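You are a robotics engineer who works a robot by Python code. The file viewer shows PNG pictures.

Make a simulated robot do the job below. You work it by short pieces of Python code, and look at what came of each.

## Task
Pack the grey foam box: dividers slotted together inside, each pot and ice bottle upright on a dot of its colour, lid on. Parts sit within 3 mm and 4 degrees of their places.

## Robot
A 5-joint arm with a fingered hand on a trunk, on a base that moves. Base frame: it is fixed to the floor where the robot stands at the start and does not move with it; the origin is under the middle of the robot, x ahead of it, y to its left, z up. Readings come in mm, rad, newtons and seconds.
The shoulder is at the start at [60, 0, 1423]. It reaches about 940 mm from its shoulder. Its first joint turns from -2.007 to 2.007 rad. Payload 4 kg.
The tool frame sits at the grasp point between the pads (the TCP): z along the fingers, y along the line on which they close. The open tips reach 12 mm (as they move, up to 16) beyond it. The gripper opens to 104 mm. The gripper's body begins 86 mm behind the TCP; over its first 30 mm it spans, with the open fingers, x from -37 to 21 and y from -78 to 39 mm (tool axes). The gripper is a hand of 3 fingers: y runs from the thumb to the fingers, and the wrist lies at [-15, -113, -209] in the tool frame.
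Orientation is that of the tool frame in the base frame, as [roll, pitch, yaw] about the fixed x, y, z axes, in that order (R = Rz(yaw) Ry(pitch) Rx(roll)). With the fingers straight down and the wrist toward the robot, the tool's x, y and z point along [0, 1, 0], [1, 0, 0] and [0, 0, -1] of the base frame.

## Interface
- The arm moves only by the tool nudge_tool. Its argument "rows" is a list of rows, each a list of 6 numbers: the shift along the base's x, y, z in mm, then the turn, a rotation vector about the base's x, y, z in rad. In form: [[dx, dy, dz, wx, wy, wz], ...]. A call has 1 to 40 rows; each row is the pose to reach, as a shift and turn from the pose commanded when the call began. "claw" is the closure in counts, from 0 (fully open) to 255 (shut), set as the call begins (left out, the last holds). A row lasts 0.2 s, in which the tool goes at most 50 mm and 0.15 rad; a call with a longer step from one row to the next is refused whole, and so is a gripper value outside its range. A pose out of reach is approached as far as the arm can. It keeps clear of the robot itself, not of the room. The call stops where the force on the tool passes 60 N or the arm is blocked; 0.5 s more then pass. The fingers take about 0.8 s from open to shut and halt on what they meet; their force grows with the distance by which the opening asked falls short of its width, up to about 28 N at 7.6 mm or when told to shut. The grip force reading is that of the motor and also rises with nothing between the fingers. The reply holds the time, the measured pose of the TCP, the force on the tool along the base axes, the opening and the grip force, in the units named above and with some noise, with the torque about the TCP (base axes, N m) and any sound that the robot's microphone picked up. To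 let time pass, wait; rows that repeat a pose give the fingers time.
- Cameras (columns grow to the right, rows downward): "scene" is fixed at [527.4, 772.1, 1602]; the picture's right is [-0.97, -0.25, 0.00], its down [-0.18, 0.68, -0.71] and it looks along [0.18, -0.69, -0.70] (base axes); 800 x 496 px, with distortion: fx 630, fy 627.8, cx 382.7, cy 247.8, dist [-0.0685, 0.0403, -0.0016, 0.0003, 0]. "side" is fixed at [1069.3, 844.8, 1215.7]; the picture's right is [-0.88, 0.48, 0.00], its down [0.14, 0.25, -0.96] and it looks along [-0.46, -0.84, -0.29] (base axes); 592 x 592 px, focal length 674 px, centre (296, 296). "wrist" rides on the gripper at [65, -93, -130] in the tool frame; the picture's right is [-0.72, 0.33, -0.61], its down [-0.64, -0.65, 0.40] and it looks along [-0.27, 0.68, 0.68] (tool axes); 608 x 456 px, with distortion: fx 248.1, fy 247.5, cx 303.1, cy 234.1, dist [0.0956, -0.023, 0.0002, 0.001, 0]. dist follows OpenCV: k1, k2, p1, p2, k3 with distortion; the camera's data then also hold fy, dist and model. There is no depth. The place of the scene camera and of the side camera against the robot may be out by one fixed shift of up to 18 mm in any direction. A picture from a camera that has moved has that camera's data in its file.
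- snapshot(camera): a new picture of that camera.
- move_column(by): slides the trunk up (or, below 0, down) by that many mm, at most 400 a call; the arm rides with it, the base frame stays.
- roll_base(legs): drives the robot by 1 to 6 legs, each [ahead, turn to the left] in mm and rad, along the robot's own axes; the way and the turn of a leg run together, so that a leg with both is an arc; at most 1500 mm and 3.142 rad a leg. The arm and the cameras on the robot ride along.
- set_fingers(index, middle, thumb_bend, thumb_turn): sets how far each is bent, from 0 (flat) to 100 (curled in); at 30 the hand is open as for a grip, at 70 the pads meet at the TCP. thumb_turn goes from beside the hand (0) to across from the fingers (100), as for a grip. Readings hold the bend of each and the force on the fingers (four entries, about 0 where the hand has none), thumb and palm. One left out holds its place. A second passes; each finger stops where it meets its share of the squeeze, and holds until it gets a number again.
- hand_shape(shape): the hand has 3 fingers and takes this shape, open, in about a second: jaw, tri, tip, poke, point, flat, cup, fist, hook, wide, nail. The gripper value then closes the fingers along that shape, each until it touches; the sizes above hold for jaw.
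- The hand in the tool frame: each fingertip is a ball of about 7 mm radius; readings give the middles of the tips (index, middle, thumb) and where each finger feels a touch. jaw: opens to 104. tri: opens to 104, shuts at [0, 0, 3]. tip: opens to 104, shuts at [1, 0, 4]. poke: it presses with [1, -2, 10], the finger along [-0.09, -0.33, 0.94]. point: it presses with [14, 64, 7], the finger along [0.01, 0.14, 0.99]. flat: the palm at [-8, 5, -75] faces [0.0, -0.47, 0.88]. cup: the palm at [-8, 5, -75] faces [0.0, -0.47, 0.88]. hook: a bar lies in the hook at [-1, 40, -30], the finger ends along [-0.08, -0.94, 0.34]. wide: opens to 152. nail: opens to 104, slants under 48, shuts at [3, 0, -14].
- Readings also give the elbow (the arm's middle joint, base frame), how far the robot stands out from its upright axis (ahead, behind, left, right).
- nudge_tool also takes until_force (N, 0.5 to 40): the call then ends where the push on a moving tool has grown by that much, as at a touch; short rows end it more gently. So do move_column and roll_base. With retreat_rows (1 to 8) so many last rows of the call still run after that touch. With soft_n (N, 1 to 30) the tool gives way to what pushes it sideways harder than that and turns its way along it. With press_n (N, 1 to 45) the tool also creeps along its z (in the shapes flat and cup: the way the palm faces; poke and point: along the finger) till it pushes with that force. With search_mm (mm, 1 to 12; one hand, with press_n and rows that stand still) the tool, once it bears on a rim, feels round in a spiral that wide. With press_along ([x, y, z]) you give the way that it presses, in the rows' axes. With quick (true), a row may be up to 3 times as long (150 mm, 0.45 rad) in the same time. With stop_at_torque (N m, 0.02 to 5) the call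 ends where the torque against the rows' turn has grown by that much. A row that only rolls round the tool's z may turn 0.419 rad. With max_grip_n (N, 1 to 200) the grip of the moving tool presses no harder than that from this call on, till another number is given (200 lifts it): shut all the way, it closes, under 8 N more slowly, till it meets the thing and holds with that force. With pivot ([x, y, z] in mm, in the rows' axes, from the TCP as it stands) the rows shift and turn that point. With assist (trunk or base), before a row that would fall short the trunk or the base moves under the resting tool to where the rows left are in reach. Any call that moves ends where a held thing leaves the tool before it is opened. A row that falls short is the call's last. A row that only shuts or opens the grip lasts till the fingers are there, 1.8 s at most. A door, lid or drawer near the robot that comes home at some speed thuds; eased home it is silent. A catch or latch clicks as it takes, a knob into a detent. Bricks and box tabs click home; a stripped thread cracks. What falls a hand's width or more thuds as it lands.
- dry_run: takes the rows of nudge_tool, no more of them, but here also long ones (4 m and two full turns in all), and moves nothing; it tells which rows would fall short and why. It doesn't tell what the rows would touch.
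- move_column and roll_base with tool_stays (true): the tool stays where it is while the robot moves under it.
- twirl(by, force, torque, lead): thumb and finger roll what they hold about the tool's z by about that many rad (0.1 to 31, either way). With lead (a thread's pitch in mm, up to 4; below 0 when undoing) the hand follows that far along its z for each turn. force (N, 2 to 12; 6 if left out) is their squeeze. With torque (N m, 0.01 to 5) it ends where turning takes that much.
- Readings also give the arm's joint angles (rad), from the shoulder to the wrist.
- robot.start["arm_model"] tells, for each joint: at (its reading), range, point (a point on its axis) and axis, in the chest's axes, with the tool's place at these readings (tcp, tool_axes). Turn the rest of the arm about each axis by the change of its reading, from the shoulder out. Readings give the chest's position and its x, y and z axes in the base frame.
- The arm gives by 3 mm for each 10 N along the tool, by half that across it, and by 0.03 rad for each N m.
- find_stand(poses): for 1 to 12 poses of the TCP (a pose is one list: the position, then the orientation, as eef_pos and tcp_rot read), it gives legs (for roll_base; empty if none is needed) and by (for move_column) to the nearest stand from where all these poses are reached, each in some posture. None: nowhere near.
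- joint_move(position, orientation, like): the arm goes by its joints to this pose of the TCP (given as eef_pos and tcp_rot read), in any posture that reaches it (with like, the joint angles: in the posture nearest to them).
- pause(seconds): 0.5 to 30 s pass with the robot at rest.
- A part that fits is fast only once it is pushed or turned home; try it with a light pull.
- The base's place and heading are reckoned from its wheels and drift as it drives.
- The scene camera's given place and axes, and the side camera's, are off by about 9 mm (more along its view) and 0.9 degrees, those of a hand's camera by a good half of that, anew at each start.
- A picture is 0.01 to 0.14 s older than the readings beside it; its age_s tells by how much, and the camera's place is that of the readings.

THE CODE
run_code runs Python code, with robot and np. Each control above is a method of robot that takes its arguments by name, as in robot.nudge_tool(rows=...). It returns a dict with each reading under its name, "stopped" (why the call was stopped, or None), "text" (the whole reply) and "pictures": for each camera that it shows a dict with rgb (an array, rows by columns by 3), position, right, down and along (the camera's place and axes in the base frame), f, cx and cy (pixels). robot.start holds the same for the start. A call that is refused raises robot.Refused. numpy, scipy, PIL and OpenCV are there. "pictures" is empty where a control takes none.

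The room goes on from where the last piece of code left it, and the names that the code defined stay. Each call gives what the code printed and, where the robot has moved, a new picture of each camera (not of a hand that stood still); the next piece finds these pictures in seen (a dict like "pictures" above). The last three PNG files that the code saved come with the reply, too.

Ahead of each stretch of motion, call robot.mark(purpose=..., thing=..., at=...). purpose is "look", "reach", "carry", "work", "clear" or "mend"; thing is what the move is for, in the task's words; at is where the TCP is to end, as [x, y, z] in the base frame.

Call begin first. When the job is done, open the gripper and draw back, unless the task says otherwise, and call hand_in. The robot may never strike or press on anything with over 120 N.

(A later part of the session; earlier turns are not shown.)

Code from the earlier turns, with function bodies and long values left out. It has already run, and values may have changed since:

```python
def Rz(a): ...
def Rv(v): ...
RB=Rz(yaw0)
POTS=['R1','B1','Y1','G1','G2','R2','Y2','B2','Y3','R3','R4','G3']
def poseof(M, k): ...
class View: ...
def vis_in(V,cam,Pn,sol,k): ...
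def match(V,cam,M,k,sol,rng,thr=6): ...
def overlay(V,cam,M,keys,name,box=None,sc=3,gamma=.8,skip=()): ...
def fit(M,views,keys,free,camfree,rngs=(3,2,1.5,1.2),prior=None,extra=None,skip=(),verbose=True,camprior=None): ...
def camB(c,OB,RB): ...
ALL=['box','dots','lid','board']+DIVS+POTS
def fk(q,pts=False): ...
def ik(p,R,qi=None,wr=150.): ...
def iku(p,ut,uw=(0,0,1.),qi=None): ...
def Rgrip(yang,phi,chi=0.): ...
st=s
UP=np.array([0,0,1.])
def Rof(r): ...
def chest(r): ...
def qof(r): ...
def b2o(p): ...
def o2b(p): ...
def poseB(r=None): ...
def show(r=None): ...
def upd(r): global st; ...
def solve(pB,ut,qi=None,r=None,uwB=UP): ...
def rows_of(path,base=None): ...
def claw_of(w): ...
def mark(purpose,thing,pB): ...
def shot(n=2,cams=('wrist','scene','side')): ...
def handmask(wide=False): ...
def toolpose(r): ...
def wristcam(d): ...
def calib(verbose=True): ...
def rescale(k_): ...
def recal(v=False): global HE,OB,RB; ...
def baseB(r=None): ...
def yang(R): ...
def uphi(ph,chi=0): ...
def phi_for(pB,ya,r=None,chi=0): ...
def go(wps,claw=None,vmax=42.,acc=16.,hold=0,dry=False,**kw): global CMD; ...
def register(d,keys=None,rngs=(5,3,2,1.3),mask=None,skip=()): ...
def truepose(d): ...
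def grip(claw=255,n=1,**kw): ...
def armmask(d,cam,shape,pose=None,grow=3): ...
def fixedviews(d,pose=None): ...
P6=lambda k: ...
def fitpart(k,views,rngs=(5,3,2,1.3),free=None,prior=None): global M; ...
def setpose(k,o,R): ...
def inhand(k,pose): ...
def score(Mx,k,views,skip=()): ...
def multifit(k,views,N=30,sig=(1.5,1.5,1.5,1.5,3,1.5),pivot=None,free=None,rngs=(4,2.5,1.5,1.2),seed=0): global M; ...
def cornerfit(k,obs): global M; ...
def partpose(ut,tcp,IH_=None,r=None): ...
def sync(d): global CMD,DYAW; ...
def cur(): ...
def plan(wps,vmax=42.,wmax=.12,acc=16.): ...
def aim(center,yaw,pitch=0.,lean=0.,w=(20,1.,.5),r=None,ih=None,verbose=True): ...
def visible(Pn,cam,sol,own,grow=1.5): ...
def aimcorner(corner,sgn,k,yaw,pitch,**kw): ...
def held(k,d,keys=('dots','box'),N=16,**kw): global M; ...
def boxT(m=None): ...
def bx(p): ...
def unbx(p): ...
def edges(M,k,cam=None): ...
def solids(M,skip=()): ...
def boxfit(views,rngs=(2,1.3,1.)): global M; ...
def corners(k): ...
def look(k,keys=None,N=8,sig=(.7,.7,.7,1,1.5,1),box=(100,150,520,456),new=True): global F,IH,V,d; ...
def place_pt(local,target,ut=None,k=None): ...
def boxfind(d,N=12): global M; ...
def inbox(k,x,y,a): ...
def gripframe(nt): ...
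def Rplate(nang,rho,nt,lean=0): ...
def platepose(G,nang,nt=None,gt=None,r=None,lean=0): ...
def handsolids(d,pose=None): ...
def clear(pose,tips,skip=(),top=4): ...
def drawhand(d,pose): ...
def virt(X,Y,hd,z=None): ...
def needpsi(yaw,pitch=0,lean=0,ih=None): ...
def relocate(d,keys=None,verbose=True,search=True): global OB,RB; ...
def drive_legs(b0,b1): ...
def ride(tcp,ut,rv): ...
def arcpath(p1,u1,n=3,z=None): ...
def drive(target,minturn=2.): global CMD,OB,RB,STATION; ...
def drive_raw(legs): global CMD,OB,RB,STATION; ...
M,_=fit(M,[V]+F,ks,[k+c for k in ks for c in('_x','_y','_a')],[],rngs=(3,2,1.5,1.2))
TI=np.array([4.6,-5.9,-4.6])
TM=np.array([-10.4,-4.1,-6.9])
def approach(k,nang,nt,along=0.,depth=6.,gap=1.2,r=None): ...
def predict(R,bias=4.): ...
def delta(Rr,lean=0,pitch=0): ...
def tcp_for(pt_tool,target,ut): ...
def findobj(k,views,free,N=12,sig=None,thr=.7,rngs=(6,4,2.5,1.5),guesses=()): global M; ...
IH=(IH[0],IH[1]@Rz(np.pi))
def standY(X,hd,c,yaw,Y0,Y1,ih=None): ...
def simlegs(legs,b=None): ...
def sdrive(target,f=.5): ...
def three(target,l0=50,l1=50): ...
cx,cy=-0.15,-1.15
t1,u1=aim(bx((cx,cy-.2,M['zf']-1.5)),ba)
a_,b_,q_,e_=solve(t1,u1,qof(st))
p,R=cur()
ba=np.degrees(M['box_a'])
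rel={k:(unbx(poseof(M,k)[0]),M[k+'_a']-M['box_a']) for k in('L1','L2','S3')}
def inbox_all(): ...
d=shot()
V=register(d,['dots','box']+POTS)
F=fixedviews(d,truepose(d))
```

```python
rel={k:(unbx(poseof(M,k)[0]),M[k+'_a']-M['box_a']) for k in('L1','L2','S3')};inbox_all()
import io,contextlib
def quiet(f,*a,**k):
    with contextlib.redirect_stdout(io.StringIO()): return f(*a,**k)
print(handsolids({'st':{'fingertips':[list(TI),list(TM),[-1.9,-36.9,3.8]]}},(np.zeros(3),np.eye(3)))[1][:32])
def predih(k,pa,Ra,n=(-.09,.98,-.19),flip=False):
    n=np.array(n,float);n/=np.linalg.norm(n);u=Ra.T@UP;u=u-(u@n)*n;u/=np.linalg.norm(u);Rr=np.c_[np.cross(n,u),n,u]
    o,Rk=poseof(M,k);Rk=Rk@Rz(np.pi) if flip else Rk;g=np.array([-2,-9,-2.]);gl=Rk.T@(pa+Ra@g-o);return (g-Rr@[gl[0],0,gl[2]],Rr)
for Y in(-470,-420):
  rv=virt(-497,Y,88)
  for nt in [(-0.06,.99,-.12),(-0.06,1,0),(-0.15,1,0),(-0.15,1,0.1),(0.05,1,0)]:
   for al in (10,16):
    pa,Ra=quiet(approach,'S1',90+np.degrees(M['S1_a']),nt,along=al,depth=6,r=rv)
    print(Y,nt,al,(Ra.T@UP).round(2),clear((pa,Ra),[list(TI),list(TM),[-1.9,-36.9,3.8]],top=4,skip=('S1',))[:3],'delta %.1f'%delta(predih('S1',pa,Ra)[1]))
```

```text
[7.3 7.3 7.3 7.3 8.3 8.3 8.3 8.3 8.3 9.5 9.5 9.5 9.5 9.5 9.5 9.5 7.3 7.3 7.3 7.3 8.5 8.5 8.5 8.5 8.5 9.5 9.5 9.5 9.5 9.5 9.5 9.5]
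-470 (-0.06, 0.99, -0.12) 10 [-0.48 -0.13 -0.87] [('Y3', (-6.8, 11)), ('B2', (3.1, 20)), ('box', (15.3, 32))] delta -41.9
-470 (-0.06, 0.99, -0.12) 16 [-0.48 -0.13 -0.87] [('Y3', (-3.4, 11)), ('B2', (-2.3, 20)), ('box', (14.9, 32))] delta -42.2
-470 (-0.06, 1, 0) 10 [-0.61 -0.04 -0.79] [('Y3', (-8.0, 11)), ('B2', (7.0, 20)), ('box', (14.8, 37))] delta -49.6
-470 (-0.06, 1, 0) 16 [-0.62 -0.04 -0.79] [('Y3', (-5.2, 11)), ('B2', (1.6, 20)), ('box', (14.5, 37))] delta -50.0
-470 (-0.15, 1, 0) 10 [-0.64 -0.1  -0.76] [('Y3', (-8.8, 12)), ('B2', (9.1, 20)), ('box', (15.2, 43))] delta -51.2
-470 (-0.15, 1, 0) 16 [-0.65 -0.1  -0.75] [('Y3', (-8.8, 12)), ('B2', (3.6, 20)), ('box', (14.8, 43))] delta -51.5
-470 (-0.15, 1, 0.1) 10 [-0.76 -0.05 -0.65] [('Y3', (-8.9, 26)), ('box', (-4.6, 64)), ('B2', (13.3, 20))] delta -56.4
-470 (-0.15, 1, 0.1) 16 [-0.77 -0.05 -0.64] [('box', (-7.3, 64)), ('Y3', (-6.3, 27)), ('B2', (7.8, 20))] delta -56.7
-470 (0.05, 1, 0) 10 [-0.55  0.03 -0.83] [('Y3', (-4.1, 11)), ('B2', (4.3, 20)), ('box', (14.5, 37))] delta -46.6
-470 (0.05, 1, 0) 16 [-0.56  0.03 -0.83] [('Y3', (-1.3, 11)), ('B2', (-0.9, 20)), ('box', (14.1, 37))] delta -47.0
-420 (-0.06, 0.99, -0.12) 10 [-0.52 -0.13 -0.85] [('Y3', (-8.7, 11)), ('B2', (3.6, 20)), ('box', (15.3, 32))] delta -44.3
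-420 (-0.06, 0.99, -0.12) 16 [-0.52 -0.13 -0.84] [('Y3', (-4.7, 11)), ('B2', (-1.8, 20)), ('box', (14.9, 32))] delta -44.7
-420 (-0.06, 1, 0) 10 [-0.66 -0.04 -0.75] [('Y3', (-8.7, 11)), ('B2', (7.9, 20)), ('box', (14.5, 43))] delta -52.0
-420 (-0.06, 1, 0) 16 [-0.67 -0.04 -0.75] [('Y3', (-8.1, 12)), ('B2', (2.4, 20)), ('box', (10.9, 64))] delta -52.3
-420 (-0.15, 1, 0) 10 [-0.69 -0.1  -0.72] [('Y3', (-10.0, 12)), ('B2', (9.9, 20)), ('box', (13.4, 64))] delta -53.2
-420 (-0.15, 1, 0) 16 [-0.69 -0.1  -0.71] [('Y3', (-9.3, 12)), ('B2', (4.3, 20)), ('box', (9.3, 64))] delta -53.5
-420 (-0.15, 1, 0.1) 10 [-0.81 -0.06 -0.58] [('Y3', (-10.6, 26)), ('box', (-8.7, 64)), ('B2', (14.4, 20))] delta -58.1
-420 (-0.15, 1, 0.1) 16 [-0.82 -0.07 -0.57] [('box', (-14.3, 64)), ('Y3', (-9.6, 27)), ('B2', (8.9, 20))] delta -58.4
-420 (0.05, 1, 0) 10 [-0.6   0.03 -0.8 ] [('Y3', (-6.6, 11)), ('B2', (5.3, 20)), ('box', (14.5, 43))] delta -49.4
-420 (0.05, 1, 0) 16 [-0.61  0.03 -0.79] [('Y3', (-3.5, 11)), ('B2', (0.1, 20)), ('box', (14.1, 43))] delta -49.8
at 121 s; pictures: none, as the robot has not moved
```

```python
TO=[list(TI),list(TM),[-1.9,-36.9,3.8]];TC=[[5.4,-3.2,-4.7],[-9.3,-3.3,-6.9],[0.5,-14.1,3.5]]
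ba=np.degrees(M['box_a'])
for Y in(-490,):
  rv=virt(-497,Y,88)
  for nt,al in [((0.05,1,0),14),((0.05,1,0.03),14),((0.1,1,0.03),13),((0.1,1,0.07),14),((0.0,1,-0.03),15)]:
    pa,Ra=quiet(approach,'S1',90+np.degrees(M['S1_a']),nt,along=al,depth=6,r=rv);ih=predih('S1',pa,Ra)
    print(Y,nt,al,(Ra.T@UP).round(2),clear((pa,Ra),TO,top=4,skip=('S1',))[:3],'delta %.1f'%delta(ih[1]),solve(pa,Ra.T@UP,r=rv)[2])
    cc=bx((0,67,M['zf']));Yq,q,e=standY(-497,88,cc,ba,-400,-750,ih=ih);_,_,Rt=needpsi(ba,ih=ih)
    print('    place stand',round(Yq),q,clear((cc-Rt@ih[0],Rt),TC,skip=('S1',))[:3])
print('S2')
for Y in(-490,-450):
  rv=virt(-497,Y,88)
  for nt in [(-0.06,.99,-.12),(-0.1,.98,-.2)]:
   for al in (0,15,25,35):
    pa,Ra=quiet(approach,'S2',np.degrees(M['S2_a'])-90,nt,along=al,depth=6,r=rv);ih=predih('S2',pa,Ra,flip=True)
    print(Y,nt,al,(Ra.T@UP).round(2),clear((pa,Ra),TO,top=4,skip=('S2',))[:3],'delta %.1f'%delta(ih[1]),solve(pa,Ra.T@UP,r=rv)[2:])
```

```text
-490 (0.05, 1, 0) 14 [-0.54  0.03 -0.84] [('Y3', (-1.4, 11)), ('B2', (0.5, 20)), ('box', (14.2, 37))] delta -45.8 [ 0.62  1.26  1.03 -0.   -0.8 ]
    place stand -521 [ 0.7   1.04  1.36  0.06 -1.02] [('L2', (2.5, 11)), ('L1', (7.4, 20)), ('box', (7.8, 25))]
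-490 (0.05, 1, 0.03) 14 [-0.57  0.05 -0.82] [('Y3', (-2.3, 11)), ('B2', (1.6, 20)), ('box', (13.1, 43))] delta -47.8 [ 0.62  1.25  1.07 -0.09 -0.82]
    place stand -483 [ 0.74  0.98  1.52 -0.07 -1.07] [('L2', (0.3, 11)), ('box', (7.8, 25)), ('L1', (7.9, 20))]
-490 (0.1, 1, 0.03) 13 [-0.54  0.08 -0.84] [('Y3', (0.1, 11)), ('B2', (1.3, 20)), ('box', (13.4, 43))] delta -45.9 [ 0.62  1.25  1.07 -0.08 -0.76]
    place stand -519 [ 0.71  1.04  1.37  0.05 -1.02] [('L2', (1.7, 11)), ('box', (7.8, 25)), ('L1', (8.2, 20))]
-490 (0.1, 1, 0.07) 14 [-0.59  0.11 -0.8 ] [('Y3', (-0.7, 11)), ('B2', (2.0, 20)), ('box', (11.0, 43))] delta -48.8 [ 0.62  1.24  1.12 -0.19 -0.8 ]
    place stand -467 [ 0.76  0.96  1.59 -0.13 -1.09] [('L2', (-0.8, 11)), ('box', (7.8, 25)), ('L1', (8.1, 20))]
-490 (0.0, 1, -0.03) 15 [-0.54 -0.03 -0.84] [('Y3', (-2.7, 11)), ('B2', (-0.3, 20)), ('box', (14.6, 37))] delta -45.5 [ 0.62  1.27  0.98  0.08 -0.83]
    place stand -527 [ 0.7   1.06  1.33  0.08 -1.02] [('L2', (3.6, 11)), ('L1', (6.5, 20)), ('box', (7.8, 25))]
S2
-490 (-0.06, 0.99, -0.12) 0 [ 0.31 -0.1  -0.94] [('G1', (-14.5, 23)), ('box', (12.1, 32)), ('G2', (21.7, 9))] delta 36.7 (array([1.  , 1.35, 0.76, 0.41, 0.57]), np.float64(3.100336257641843e-13))
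-490 (-0.06, 0.99, -0.12) 15 [ 0.33 -0.09 -0.94] [('G1', (-5.1, 26)), ('G2', (12.1, 9)), ('box', (13.0, 32))] delta 37.6 (array([0.98, 1.39, 0.68, 0.44, 0.59]), np.float64(3.6965929709059943e-11))
-490 (-0.06, 0.99, -0.12) 25 [ 0.34 -0.09 -0.94] [('G1', (3.7, 26)), ('G2', (7.2, 9)), ('box', (13.6, 32))] delta 38.2 (array([0.97, 1.42, 0.62, 0.47, 0.6 ]), np.float64(2.965468267389538e-13))
-490 (-0.06, 0.99, -0.12) 35 [ 0.34 -0.09 -0.93] [('G2', (0.9, 25)), ('G1', (13.0, 27)), ('box', (14.2, 32))] delta 38.8 (array([0.96, 1.45, 0.55, 0.5 , 0.61]), np.float64(1.3672668223855621e-11))
-490 (-0.1, 0.98, -0.2) 0 [ 0.24 -0.17 -0.96] [('G1', (-13.0, 25)), ('box', (12.1, 32)), ('G2', (16.3, 9))] delta 30.2 (array([1.  , 1.49, 0.44, 0.69, 0.5 ]), np.float64(1.665609030221545e-11))
-490 (-0.1, 0.98, -0.2) 15 [ 0.25 -0.17 -0.95] [('G1', (0.1, 26)), ('G2', (7.1, 9)), ('box', (13.0, 32))] delta 31.0 (array([0.98, 1.6 , 0.21, 0.79, 0.52]), np.float64(2.131693181143969))
-490 (-0.1, 0.98, -0.2) 25 [-0.22 -0.22 -0.95] [('G2', (-6.4, 26)), ('box', (13.8, 32)), ('G1', (20.4, 22))] delta -20.1 (array([ 0.93,  1.59,  0.21,  0.81, -0.5 ]), np.float64(26.9392227665042))
-490 (-0.1, 0.98, -0.2) 35 [-0.06 -0.21 -0.98] [('G2', (-8.5, 25)), ('box', (14.3, 32)), ('G1', (27.8, 22))] delta -2.6 (array([ 0.93,  1.59,  0.21,  0.83, -0.14]), np.float64(35.950853565248984))
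-450 (-0.06, 0.99, -0.12) 0 [ 0.28 -0.1  -0.95] [('G1', (-13.8, 23)), ('box', (12.1, 32)), ('G2', (20.8, 9))] delta 34.1 (array([1.04, 1.27, 0.91, 0.36, 0.51]), np.float64(1.002104248128771e-12))
-450 (-0.06, 0.99, -0.12) 15 [ 0.29 -0.1  -0.95] [('G1', (-3.8, 26)), ('G2', (11.4, 9)), ('box', (13.0, 32))] delta 35.1 (array([1.03, 1.3 , 0.86, 0.38, 0.53]), np.float64(4.586890531009461e-13))
-450 (-0.06, 0.99, -0.12) 25 [ 0.3  -0.1  -0.95] [('G1', (4.9, 26)), ('G2', (6.7, 9)), ('box', (13.6, 32))] delta 35.8 (array([1.02, 1.31, 0.82, 0.39, 0.55]), np.float64(4.742835607728145e-13))
-450 (-0.06, 0.99, -0.12) 35 [ 0.31 -0.1  -0.95] [('G2', (0.3, 25)), ('box', (14.2, 32)), ('G1', (14.5, 26))] delta 36.4 (array([1.  , 1.34, 0.78, 0.41, 0.56]), np.float64(2.319364038172447e-13))
-450 (-0.1, 0.98, -0.2) 0 [ 0.21 -0.17 -0.96] [('G1', (-12.4, 25)), ('box', (12.1, 32)), ('G2', (15.7, 9))] delta 27.7 (array([1.04, 1.35, 0.71, 0.57, 0.45]), np.float64(9.381657296069321e-13))
-450 (-0.1, 0.98, -0.2) 15 [ 0.22 -0.17 -0.96] [('G1', (0.9, 26)), ('G2', (6.6, 9)), ('box', (13.0, 32))] delta 28.6 (array([1.02, 1.39, 0.63, 0.61, 0.47]), np.float64(5.691869637970892e-13))
-450 (-0.1, 0.98, -0.2) 25 [ 0.23 -0.17 -0.96] [('G2', (2.5, 25)), ('G1', (10.5, 26)), ('box', (13.6, 32))] delta 29.3 (array([1.01, 1.42, 0.57, 0.63, 0.48]), np.float64(1.2181564641550221e-12))
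-450 (-0.1, 0.98, -0.2) 35 [0.31 0.22 0.92] [('board', (-13.3, 41)), ('G2', (-5.7, 25)), ('G1', (-0.3, 12))] delta 29.4 (array([ 0.99,  2.12,  0.21, -1.54,  2.41]), np.float64(138.29241095674058))
at 121 s; pictures: none, as the robot has not moved
```

```python
Xs,Ys,hs=-497,-503,88
rv=virt(Xs,Ys,hs);NT1=(0.08,1,0.03)
pa,Ra=approach('S1',90+np.degrees(M['S1_a']),NT1,along=14,depth=6,r=rv)
hov=pa+[0,0,82];p1,u1=ride(hov,Ra.T@UP,rv);print(p1)
p,R=cur();u0=R.T@UP
mark('clear','short divider',p+[4,0,66])
wp=[(p+[3,0,8],None),(p+[4,0,45],None),(p+[14,-8,68],None)]
sh=baseB()[2];a0=np.arctan2(*(p-sh)[1::-1]);a1=np.arctan2(*(p1-sh)[1::-1]);r0=np.linalg.norm((p-sh)[:2]);r1=np.linalg.norm((p1-sh)[:2])
for t in(.33,.66): a=a0+(a1-a0)*t;rr=r0+(r1-r0)*t;wp.append((np.r_[sh[:2]+rr*np.array([np.cos(a),np.sin(a)]),115],u0+(u1-u0)*t))
wp.append((p1,u1))
b=baseB();legs=drive_legs((b[0][0],b[0][1],b[1]),(Xs,Ys,hs));print(legs,simlegs(legs)[:,3].min())
r=go(wp,vmax=40,acc=10)
mark('reach','short divider',hov)
r=drive_raw(legs);print(r['fingertips'])
d=shot();V=relocate(d,['dots','box','S1']+POTS);sync(d)
overlay(V,V.cam,M,ALL,'a.png',None,2.4)
```

```text
rho -35.8 tcp [-20.93 179.19  33.64] q [ 0.6   1.25  1.05 -0.04 -0.76] e 0.00 res 0.00
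rho -36.6 tcp [ -8.9  181.43  30.75] q [ 0.61  1.29  0.99 -0.03 -0.77] e 0.00 res -0.00
  tips n [10.2  10.73  0.94] t [ 5.08 16.46 14.  ] z [31.63 41.82 26.84] up_t [-0.54  0.07 -0.84]
ride q [ 0.61  1.11  1.08  0.05 -0.77] e 0.0
[ 261.81 -397.7   113.43]
[[0.0, 0.3648501770446175], [193.01543969498502, 0.2265796398247081]] 25.94312196766481
t 124.8 stop: None | B [ 260.5  -396.63  114.51] yang 53.30 up_t [-0.54  0.07 -0.84] F [-0.1, -0.2, -0.5] open 17.9 gf 0.0 ff [0.1, 0.0, 0.0, 0.0, 0.1, 0.1]
   err [-1.31  1.07  1.08] [-1.96  3.39  3.94]
legs [(0, np.float64(20.9)), (193, np.float64(13.0))]
t 127.4 stop: None | B [ 38.73 150.12 115.32] yang 83.96 up_t [-0.54  0.07 -0.84] F [0.5, -0.8, 0.3] open 17.9 gf 0.0 ff [0.0, 0.1, 0.0, 0.0, 0.0, 0.0]
odo base [-488.76 -505.85] 84.68163597715404 expected -496.58534971199424 -504.3521426862806 88.00000123526125
[[4.4, -6.3, -6.1], [-10.3, -4.9, -8.2], [-1.0, -36.6, 2.7]]
relocate score 0.81 n 622 tries 9 shift [ 32.76 -22.2   -0.4 ] rot [-0.12 -0.04 -2.5 ] base [-493.66 -504.55] hd 85.5
true [ 24.45 158.86 114.87] dyaw 0.21
at 127 s; pictures: scene, wrist, side, a.png
```

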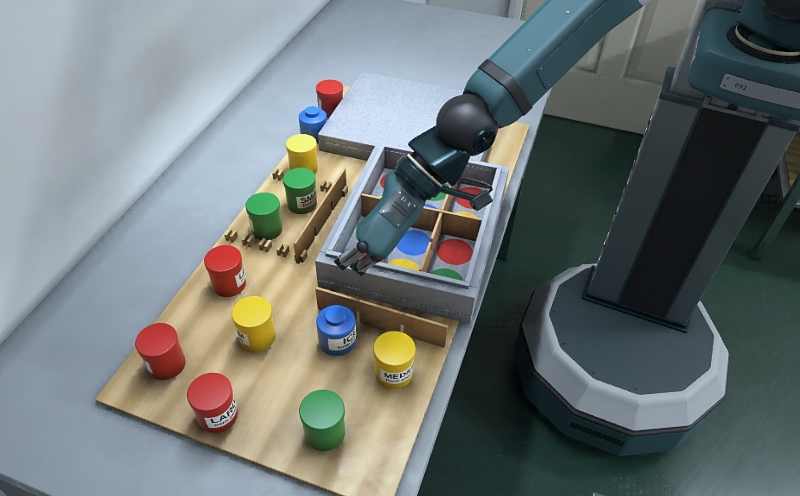

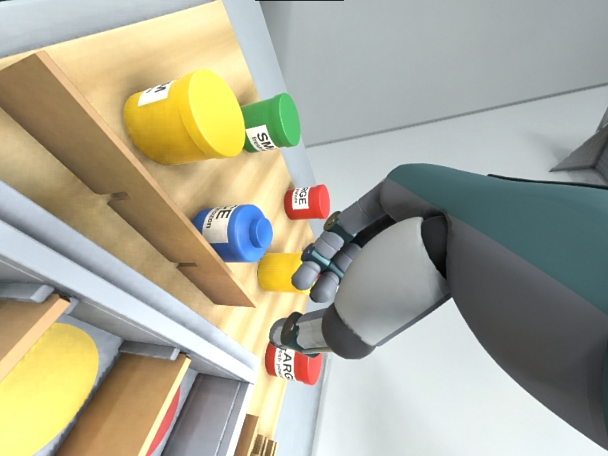

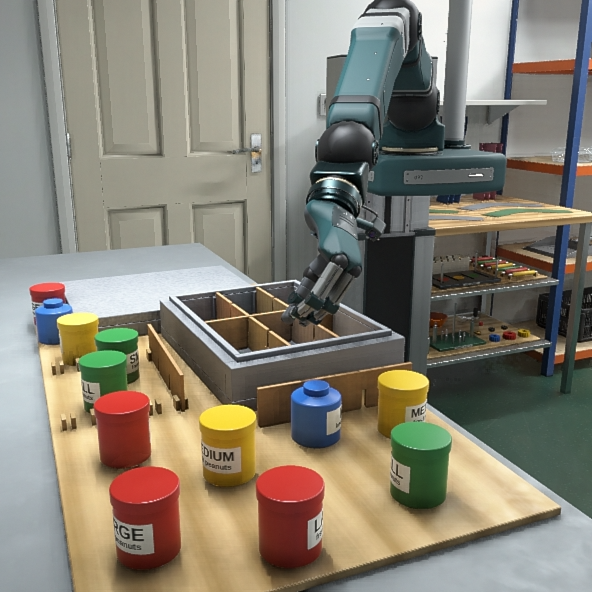

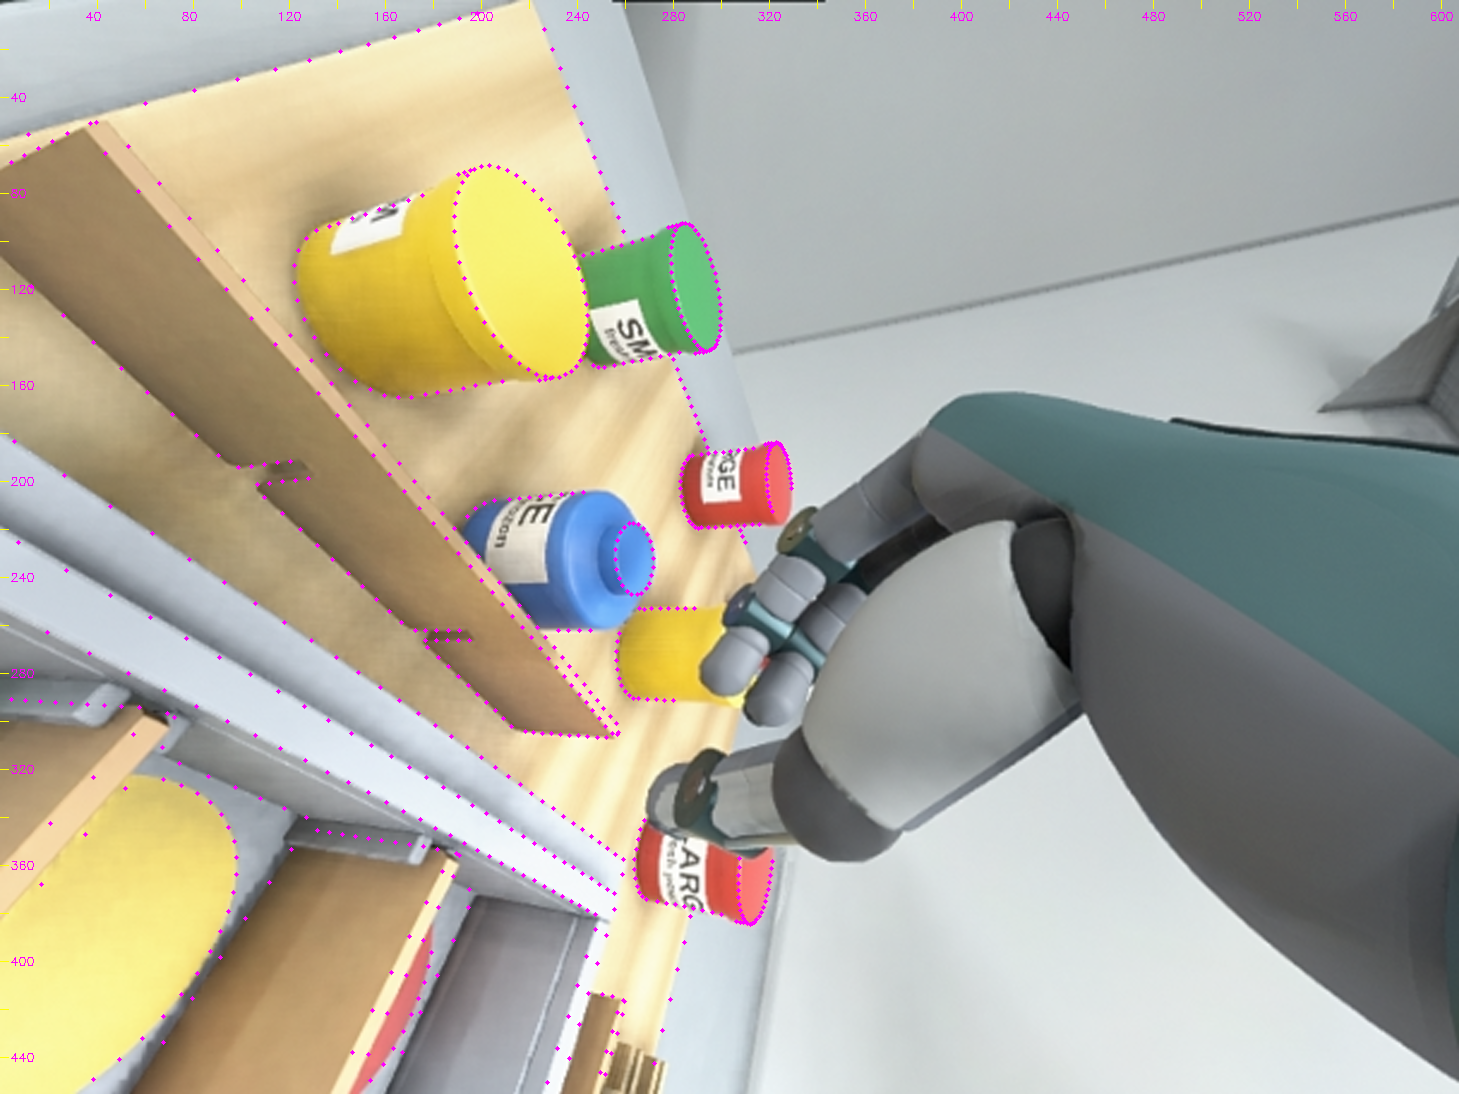

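```python
TI0,TM0=TI.copy(),TM.copy()
TI,TM=np.array(st['fingertips'][0]),np.array(st['fingertips'][1])
pa,Ra=approach('S1',90+np.degrees(M['S1_a']),NT1,along=14,depth=6,gap=1.0);ua=Ra.T@UP
for dz,dy in((0,0),(4,1.5),(12,2.5),(20,2.5),(30,2.5)): print(dz,clear((pa+[0,dy,dz],Ra),st['fingertips']))
print('delta',delta(predih('S1',pa,Ra)[1]))
mark('reach','short divider',pa)
r=go([(pa+[3,2,55],ua),(pa+[0,2.5,33],ua)],vmax=22,acc=8)
d=shot();V=register(d,['box','S1','board','dots']+POTS);sync(d)
```

```text
rho -35.1 tcp [-20.96 179.19  33.64] q [ 0.55  1.25  1.06 -0.04 -0.74] e 0.00 res 0.00
rho -35.9 tcp [ -8.86 181.69  29.81] q [ 0.56  1.28  1.   -0.02 -0.76] e 0.00 res 0.00
  tips n [10.   10.16  1.2 ] t [ 4.49 15.83 14.  ] z [32.13 41.82 25.89] up_t [-0.53  0.07 -0.84]
0 [('Y3', (-0.2, 11)), ('S1', (0.6, 0)), ('B2', (1.3, 21)), ('box', (13.4, 43))]
4 [('Y3', (0.7, 10)), ('B2', (0.7, 20)), ('S1', (2.1, 0)), ('box', (15.9, 37))]
12 [('S1', (3.1, 0)), ('B2', (3.7, 20)), ('Y3', (3.8, 9)), ('box', (16.9, 37))]
20 [('S1', (4.0, 0)), ('Y3', (8.2, 9)), ('B2', (10.2, 20)), ('box', (17.0, 37))]
30 [('S1', (9.3, 32)), ('Y3', (16.2, 9)), ('B2', (17.6, 20)), ('box', (18.4, 33))]
delta -45.354611077338994
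t 129.3 stop: None | B [ -9.98 186.02  62.07] yang 86.88 up_t [-0.53  0.07 -0.84] F [-0.1, 0.0, 0.5] open 17.9 gf 0.1 ff [0.0, 0.0, 0.1, 0.0, 0.1, 0.1]
   err [-1.03  1.83 -0.68] [ 3.11  2.53 -1.98]
n 500 med|r| 0.299
pnp-odo [ 1.2  -1.    0.49] [0.4  1.77 2.05] sd [0.05 0.03 0.07 0.36 0.29 0.2 ]
true [ -9.09 185.31  62.36] dyaw 0.15
at 129 s; pictures: scene, wrist, side
```

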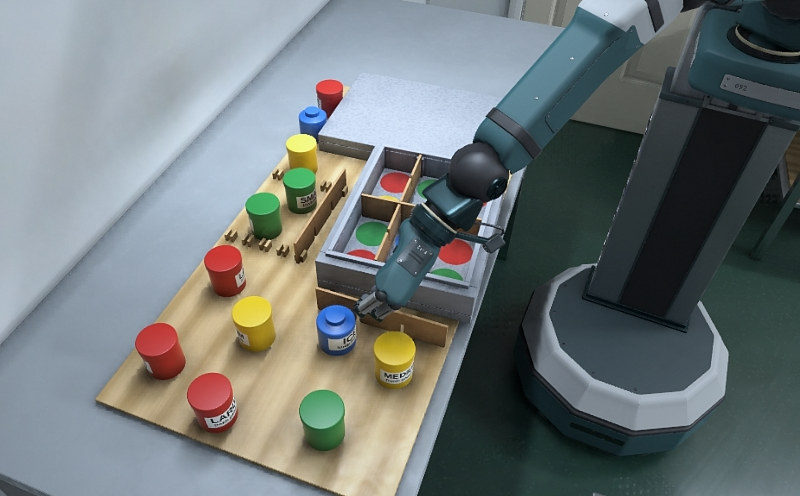

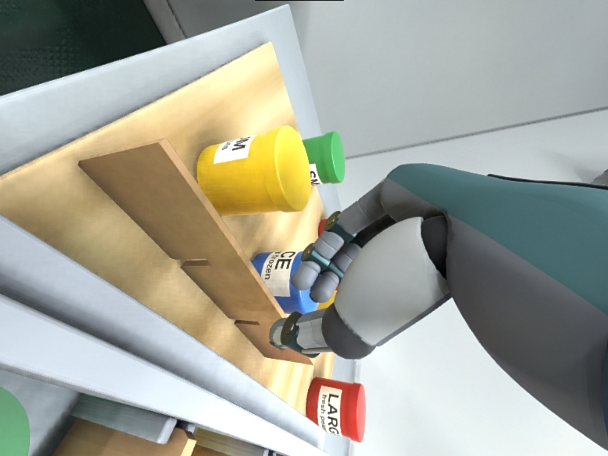

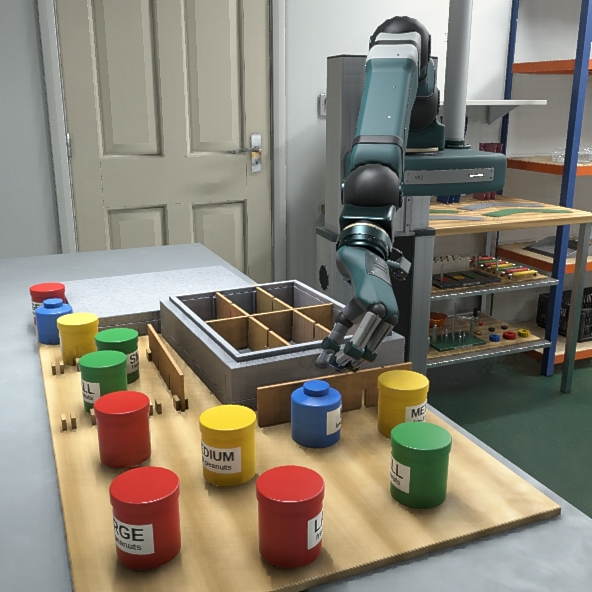

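```python
r=go([(pa+[0,2.3,16],ua),(pa+[0,1.2,4],ua),(pa,ua)],vmax=9,acc=6)
print(r['finger forces'])
assert np.linalg.norm(r['force'])<3
upd(robot.set_fingers(thumb_bend=72));print(st['fingertips'],st['bend'],st['touch'])
d=shot();V=register(d,['box','board']+POTS);sync(d)
findobj('S1',fixedviews(d,truepose(d))+[V],P6('S1'),sig=[2,2,1,.05,.1,.02],guesses=[(0,0,0,0,0,0),(0,5,0,0,.15,0),(0,5,0,.07,.15,0),(0,5,0,-.07,.15,0)])
IH=inhand('S1',truepose(d));print(IH,delta(IH[1]))
overlay(V,V.cam,M,['S1','board','box','Y3','B2'],'a.png',(60,90,420,420),4)
```

```text
t 131.0 stop: None | B [-10.13 180.    30.57] yang 87.28 up_t [-0.54  0.06 -0.84] F [0.5, -0.4, -0.1] open 17.9 gf 0.1 ff [0.0, 0.1, 0.0, 0.1, 0.1, 0.0]
   err [-1.18 -1.7   0.82] [-5.89 -2.66  5.25]
[0.0, 0.1, 0.0, 0.1, 0.1, 0.0]
t 132.2 stop: None | B [-10.07 182.55  31.87] yang 87.06 up_t [-0.54  0.06 -0.84] F [-0.6, -0.9, 2.2] open 0.1 gf 27.6 ff [16.8, 11.2, 0.0, 0.1, 27.3, 0.0]
[[6.6, -1.7, -3.1], [-10.5, -1.0, -6.1], [0.5, -13.7, 5.0]] [74.0, 75.0, 70.0, 100.0] [[5.7, -5.5, -2.2], [-5.4, -6.2, -0.8], [0.2, -8.8, 3.9]]
n 272 med|r| 0.346
pnp-odo [ 0.62 -0.45 -1.35] [ 7.13 -1.25  4.04] sd [0.03 0.02 0.06 0.34 0.25 0.2 ]
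true [ -9.74 183.08  31.34] dyaw -0.02
S1 score 0.74 n 183 [-18.89 178.57  -0.58   0.42   9.2   -0.06]
(array([24.47, -7.13, 21.76]), array([[-0.84, -0.  , -0.54],
       [ 0.05,  0.99, -0.09],
       [ 0.54, -0.11, -0.84]])) -42.05339709408393
at 132 s; pictures: scene, wrist, side, a.png
```

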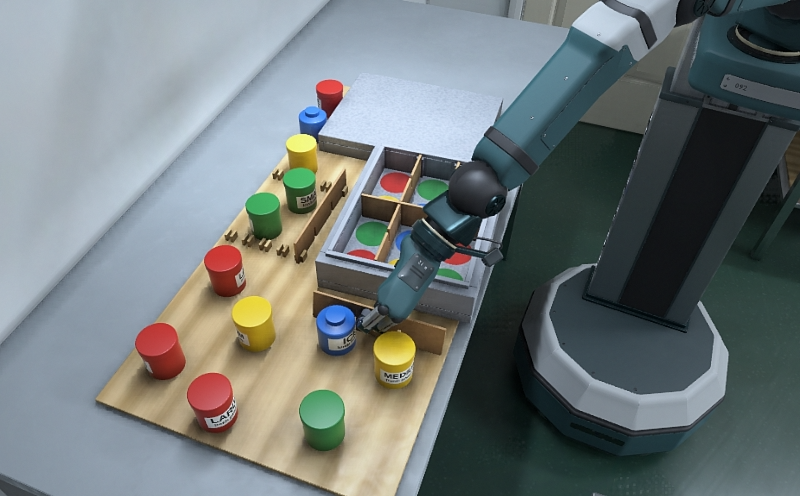

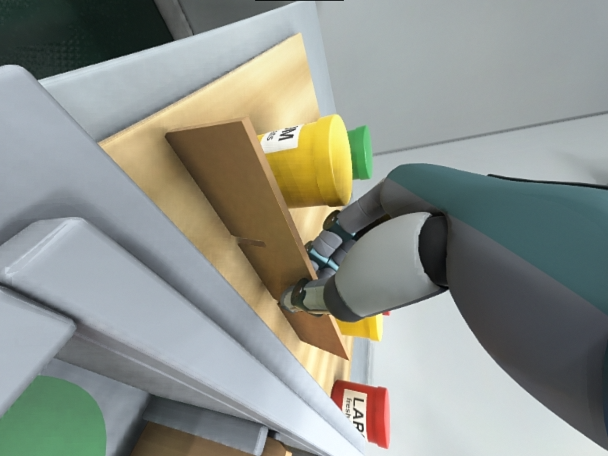

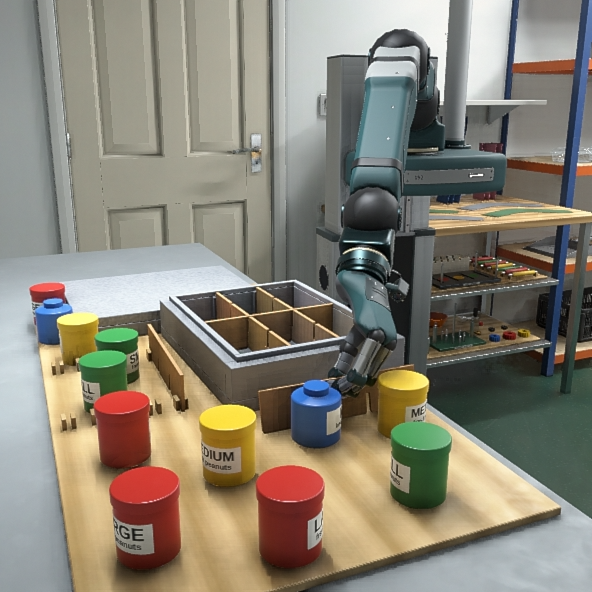

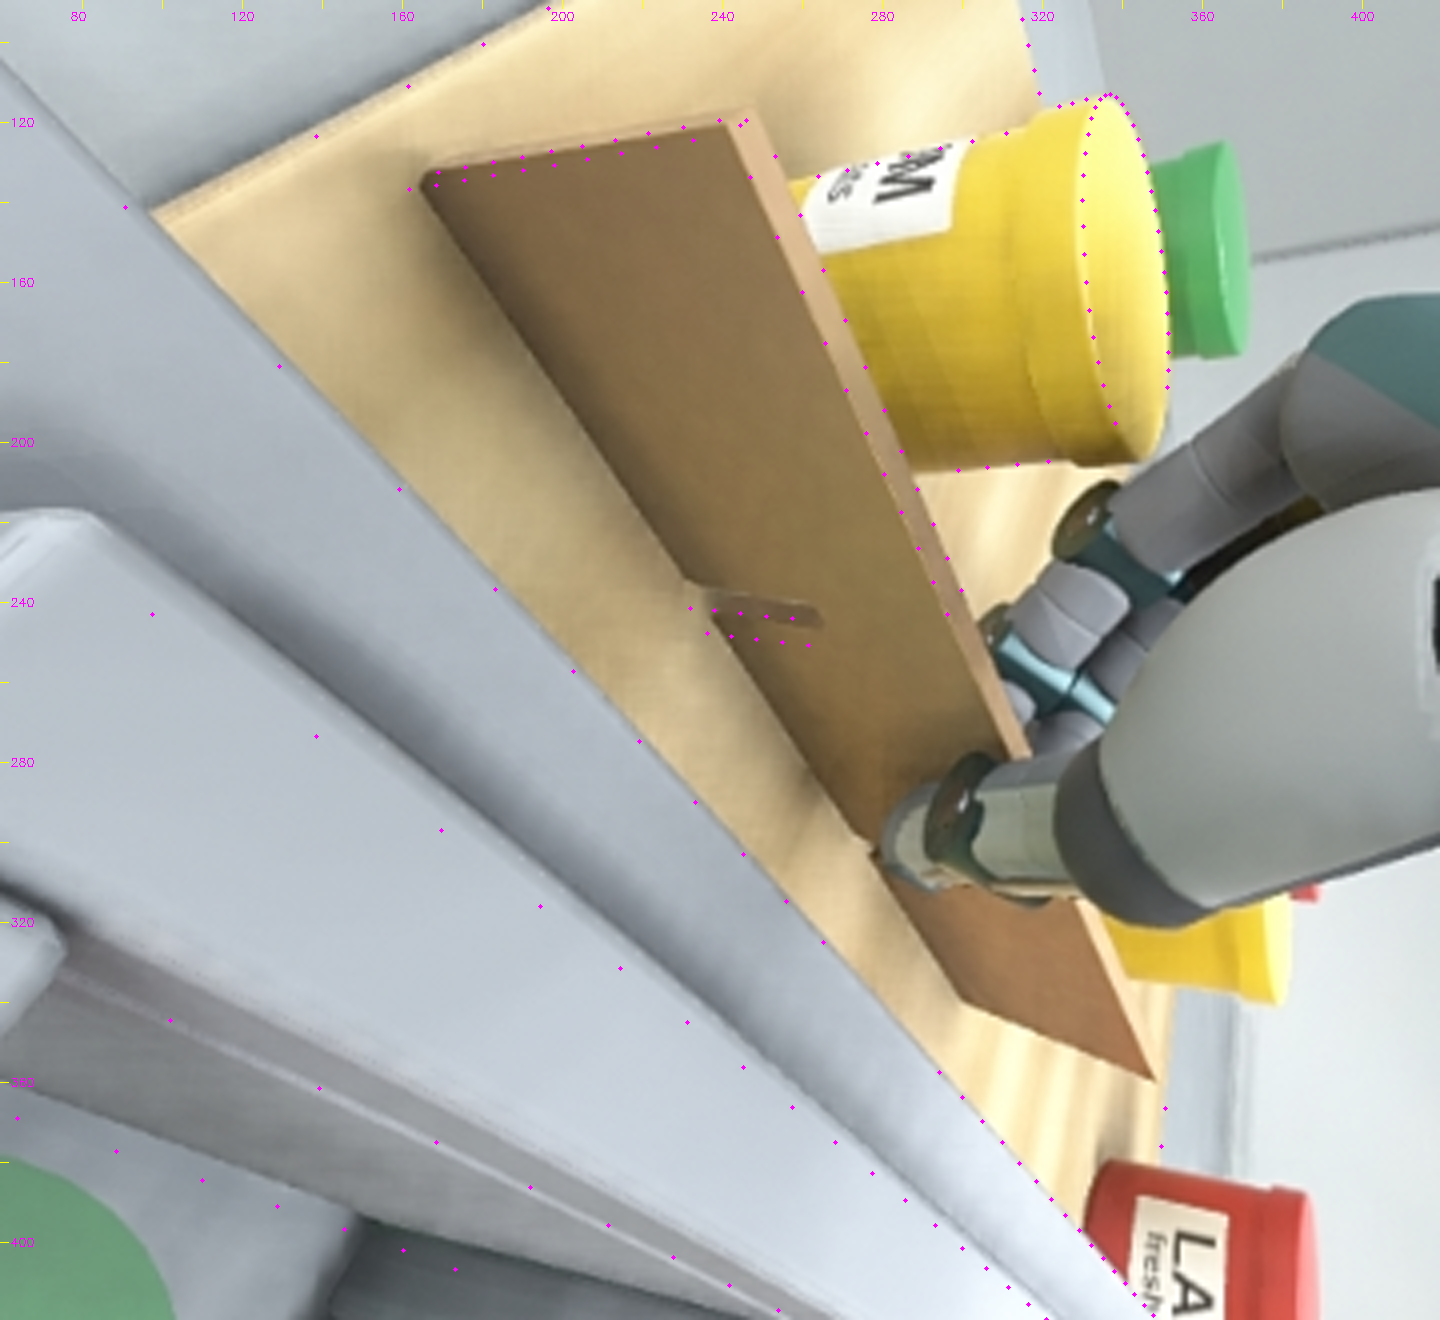

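```python
p,R=cur();tg=p+[0,-14,100]
mark('carry','short divider',tg)
r=go([(p+[0,-3,8],None),(p+[0,-6,55],None),(tg,None)],vmax=24,acc=8)
print(r['fingertips'],r['finger forces'])
look('S1',keys=['box','board','dots']+POTS,sig=(1.5,1,1,3,3,2))
print(IH,delta(IH[1]))
ba=np.degrees(M['box_a'])
aim(bx((0,66.9,M['zf'])),ba);print(standY(baseB()[0][0],baseB()[1],bx((0,66.9,M['zf'])),ba,-400,-750),baseB())
overlay(V,V.cam,M,['S1','board','box','Y3','B2'],'a.png',(60,90,420,420),4)
```

```text
t 134.3 stop: None | B [-10.95 167.   130.67] yang 86.65 up_t [-0.54  0.06 -0.84] F [0.1, 0.3, 0.3] open 0.1 gf 27.9 ff [16.0, 11.7, 0.0, 0.0, 27.6, 0.0]
   err [-1.21 -2.08 -0.68] [-8.6   3.47 -0.65]
[[4.6, -2.7, -3.1], [-10.5, -1.0, -6.1], [0.2, -13.7, 4.7]] [16.0, 11.7, 0.0, 0.0, 27.6, 0.0]
box -13.30 -33.35 3.45
n 382 med|r| 0.287
pnp-odo [ 1.73 -0.15 -1.45] [ 4.11 -2.68  3.83] sd [0.12 0.07 0.19 0.51 0.58 0.26]
score 212/267 after 35
n 252 med|r| 0.221
S1 {'x': (-18.29, 0.05), 'y': (167.21, 0.07), 'z': (97.55, 0.06), 'a': (-0.67, 0.07), 'rx': (12.81, 0.11), 'ry': (-0.63, 0.05)}
true [ -9.4  167.61 129.94] dyaw 0.17
in box: bottom [-91.53 207.85  96.49] [105.71 193.15  98.61] top [-92.82 197.32 143.12] [104.42 182.62 145.23]
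(array([24.81, -2.97, 22.44]), array([[-0.85, -0.05, -0.53],
       [ 0.04,  0.99, -0.16],
       [ 0.53, -0.16, -0.83]])) -43.679934741809625
aim tcp [-8.93 42.8  48.9 ] lean,pitch [-2.17 -0.51] yaw err -0.00 q [ 0.67  0.99  1.47 -0.   -1.  ] e 0.00
(-552.7131895281315, array([ 0.62,  1.07,  1.3 ,  0.06, -0.95]), np.float64(4.1045168982520036e-13)) (array([-491.79, -504.22,  348.12]), np.float64(85.5148931562901), array([-487.1 , -444.41,  348.12]))
at 134 s; pictures: scene, wrist, side, a.png
```

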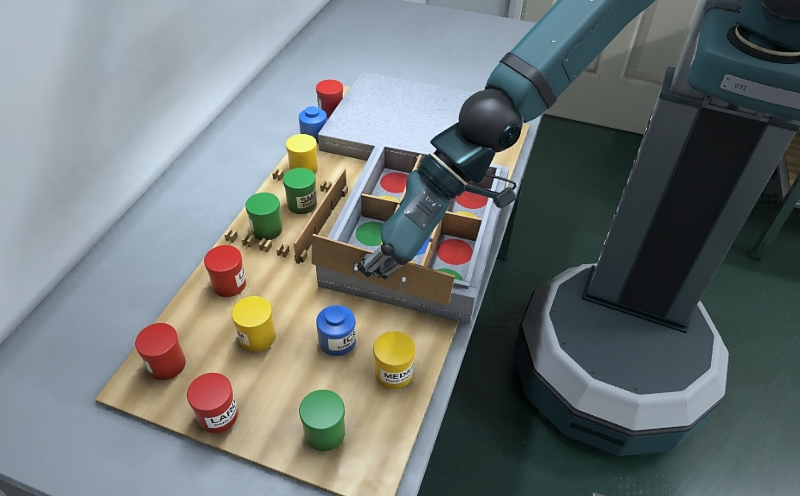

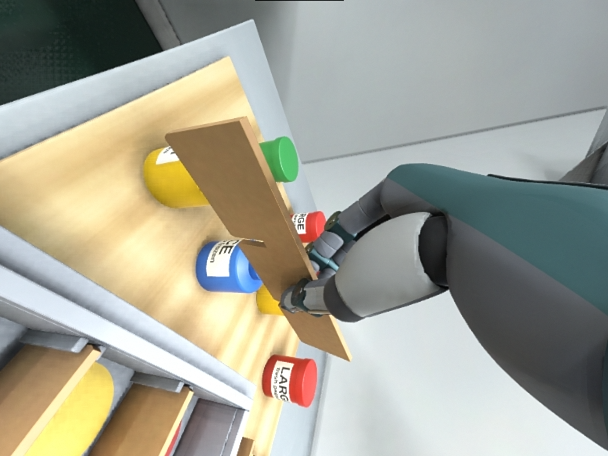

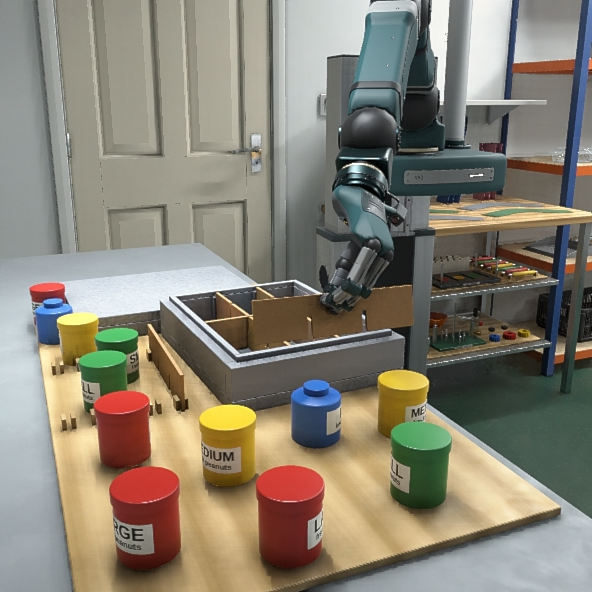

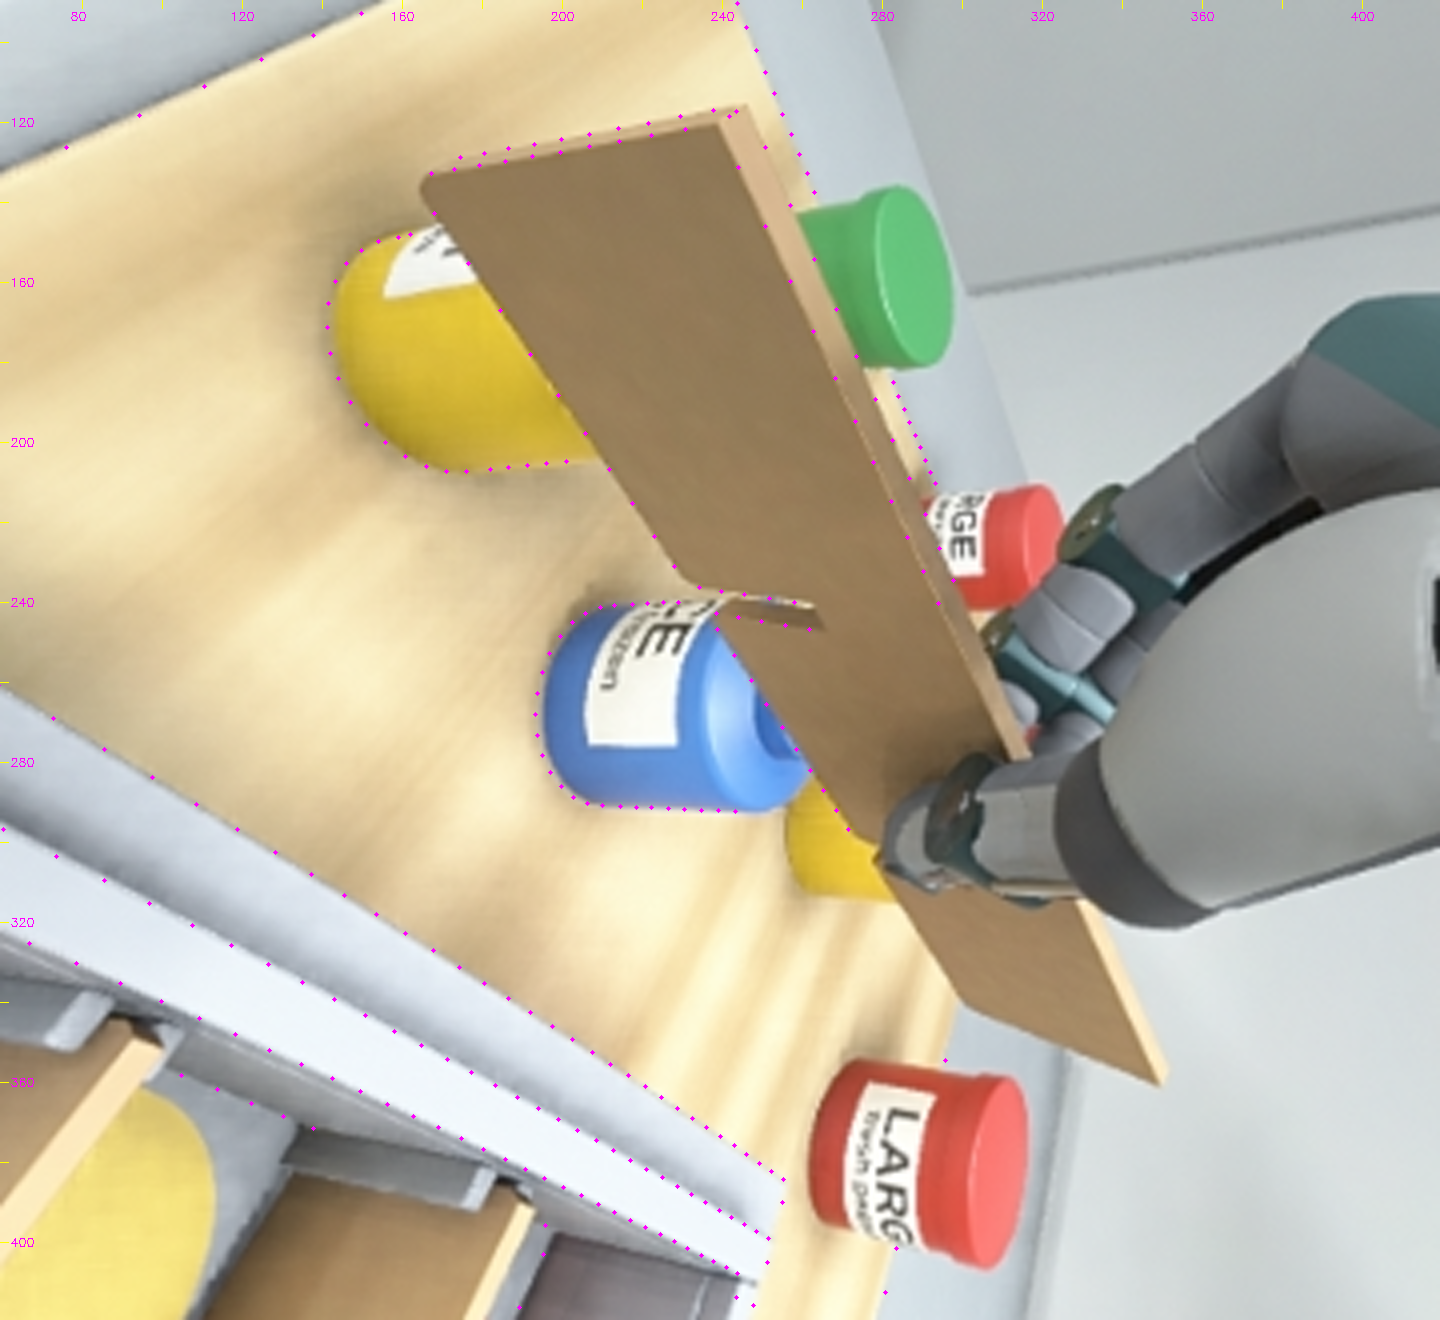

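```python
WW=(3.5,1,.75)
def slotaim(x,y,zb,w=None):
    "bottom at height zb; the plate's point at the long dividers' top lies over box (x,y)"
    w=w or WW;ba=np.degrees(M['box_a'])+(180 if FLIP else 0);aim(bx((x,y,zb)),ba,w=w,verbose=False);le,pi,ye=aim.last
    up=Rz(np.radians(ba+ye))@Rv([np.radians(le),0,0])@Rv([0,np.radians(pi),0])@UP
    h=np.clip(54-zb,24,36)
    return aim(bx((x,y,zb))-np.r_[up[:2]*h,0],ba,w=w)
FLIP=False
cx,cy=-0.15,66.9
t1,u1=slotaim(cx,cy,71.5)
mark('carry','short divider',t1)
p,R=cur()
r=go([(t1+[0,25,24],u1),(t1+[0,2,12],u1),(t1,u1)],vmax=22,acc=6,hold=1)
look('S1',keys=['dots','box','ribs','L1','L2','S3']+POTS)
print(IH,delta(IH[1]))
overlay(V,V.cam,M,['S1','S3','L1','L2','box'],'a.png',(100,90,420,420),4)
```

```text
aim tcp [ -8.86  41.85 102.76] lean,pitch [-1.76 -0.93] yaw err -0.08 q [ 0.67  0.88  1.51  0.06 -1.  ] e 0.00
t 136.6 stop: None | B [ -9.45  43.57 101.38] yang 90.69 up_t [-0.54 -0.19 -0.82] F [-0.4, 0.0, 1.0] open 0.1 gf 27.6 ff [15.9, 11.7, 0.1, 0.1, 27.6, 0.1]
   err [-0.59  1.72 -1.39] [-1.32 -0.01  0.51]
box -13.27 -33.32 3.47
n 734 med|r| 0.226
pnp-odo [ 1.49 -1.41  1.44] [0.86 1.88 4.47] sd [0.04 0.05 0.07 0.27 0.29 0.17]
score 225/267 after 3
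n 260 med|r| 0.178
S1 {'x': (-16.62, 0.05), 'y': (33.54, 0.08), 'z': (71.59, 0.06), 'a': (3.51, 0.06), 'rx': (-1.93, 0.11), 'ry': (-1.01, 0.05)}
true [ -8.48  42.79 102.65] dyaw 0.32
in box: bottom [-98.18  66.82  69.84] [99.58 67.07 73.34] top [-99.03  68.42 117.62] [ 98.74  68.67 121.13]
(array([24.64, -3.1 , 22.36]), array([[-0.85, -0.05, -0.53],
       [ 0.04,  0.99, -0.16],
       [ 0.53, -0.15, -0.84]])) -43.416553145451886
at 137 s; pictures: scene, wrist, side, a.png
```

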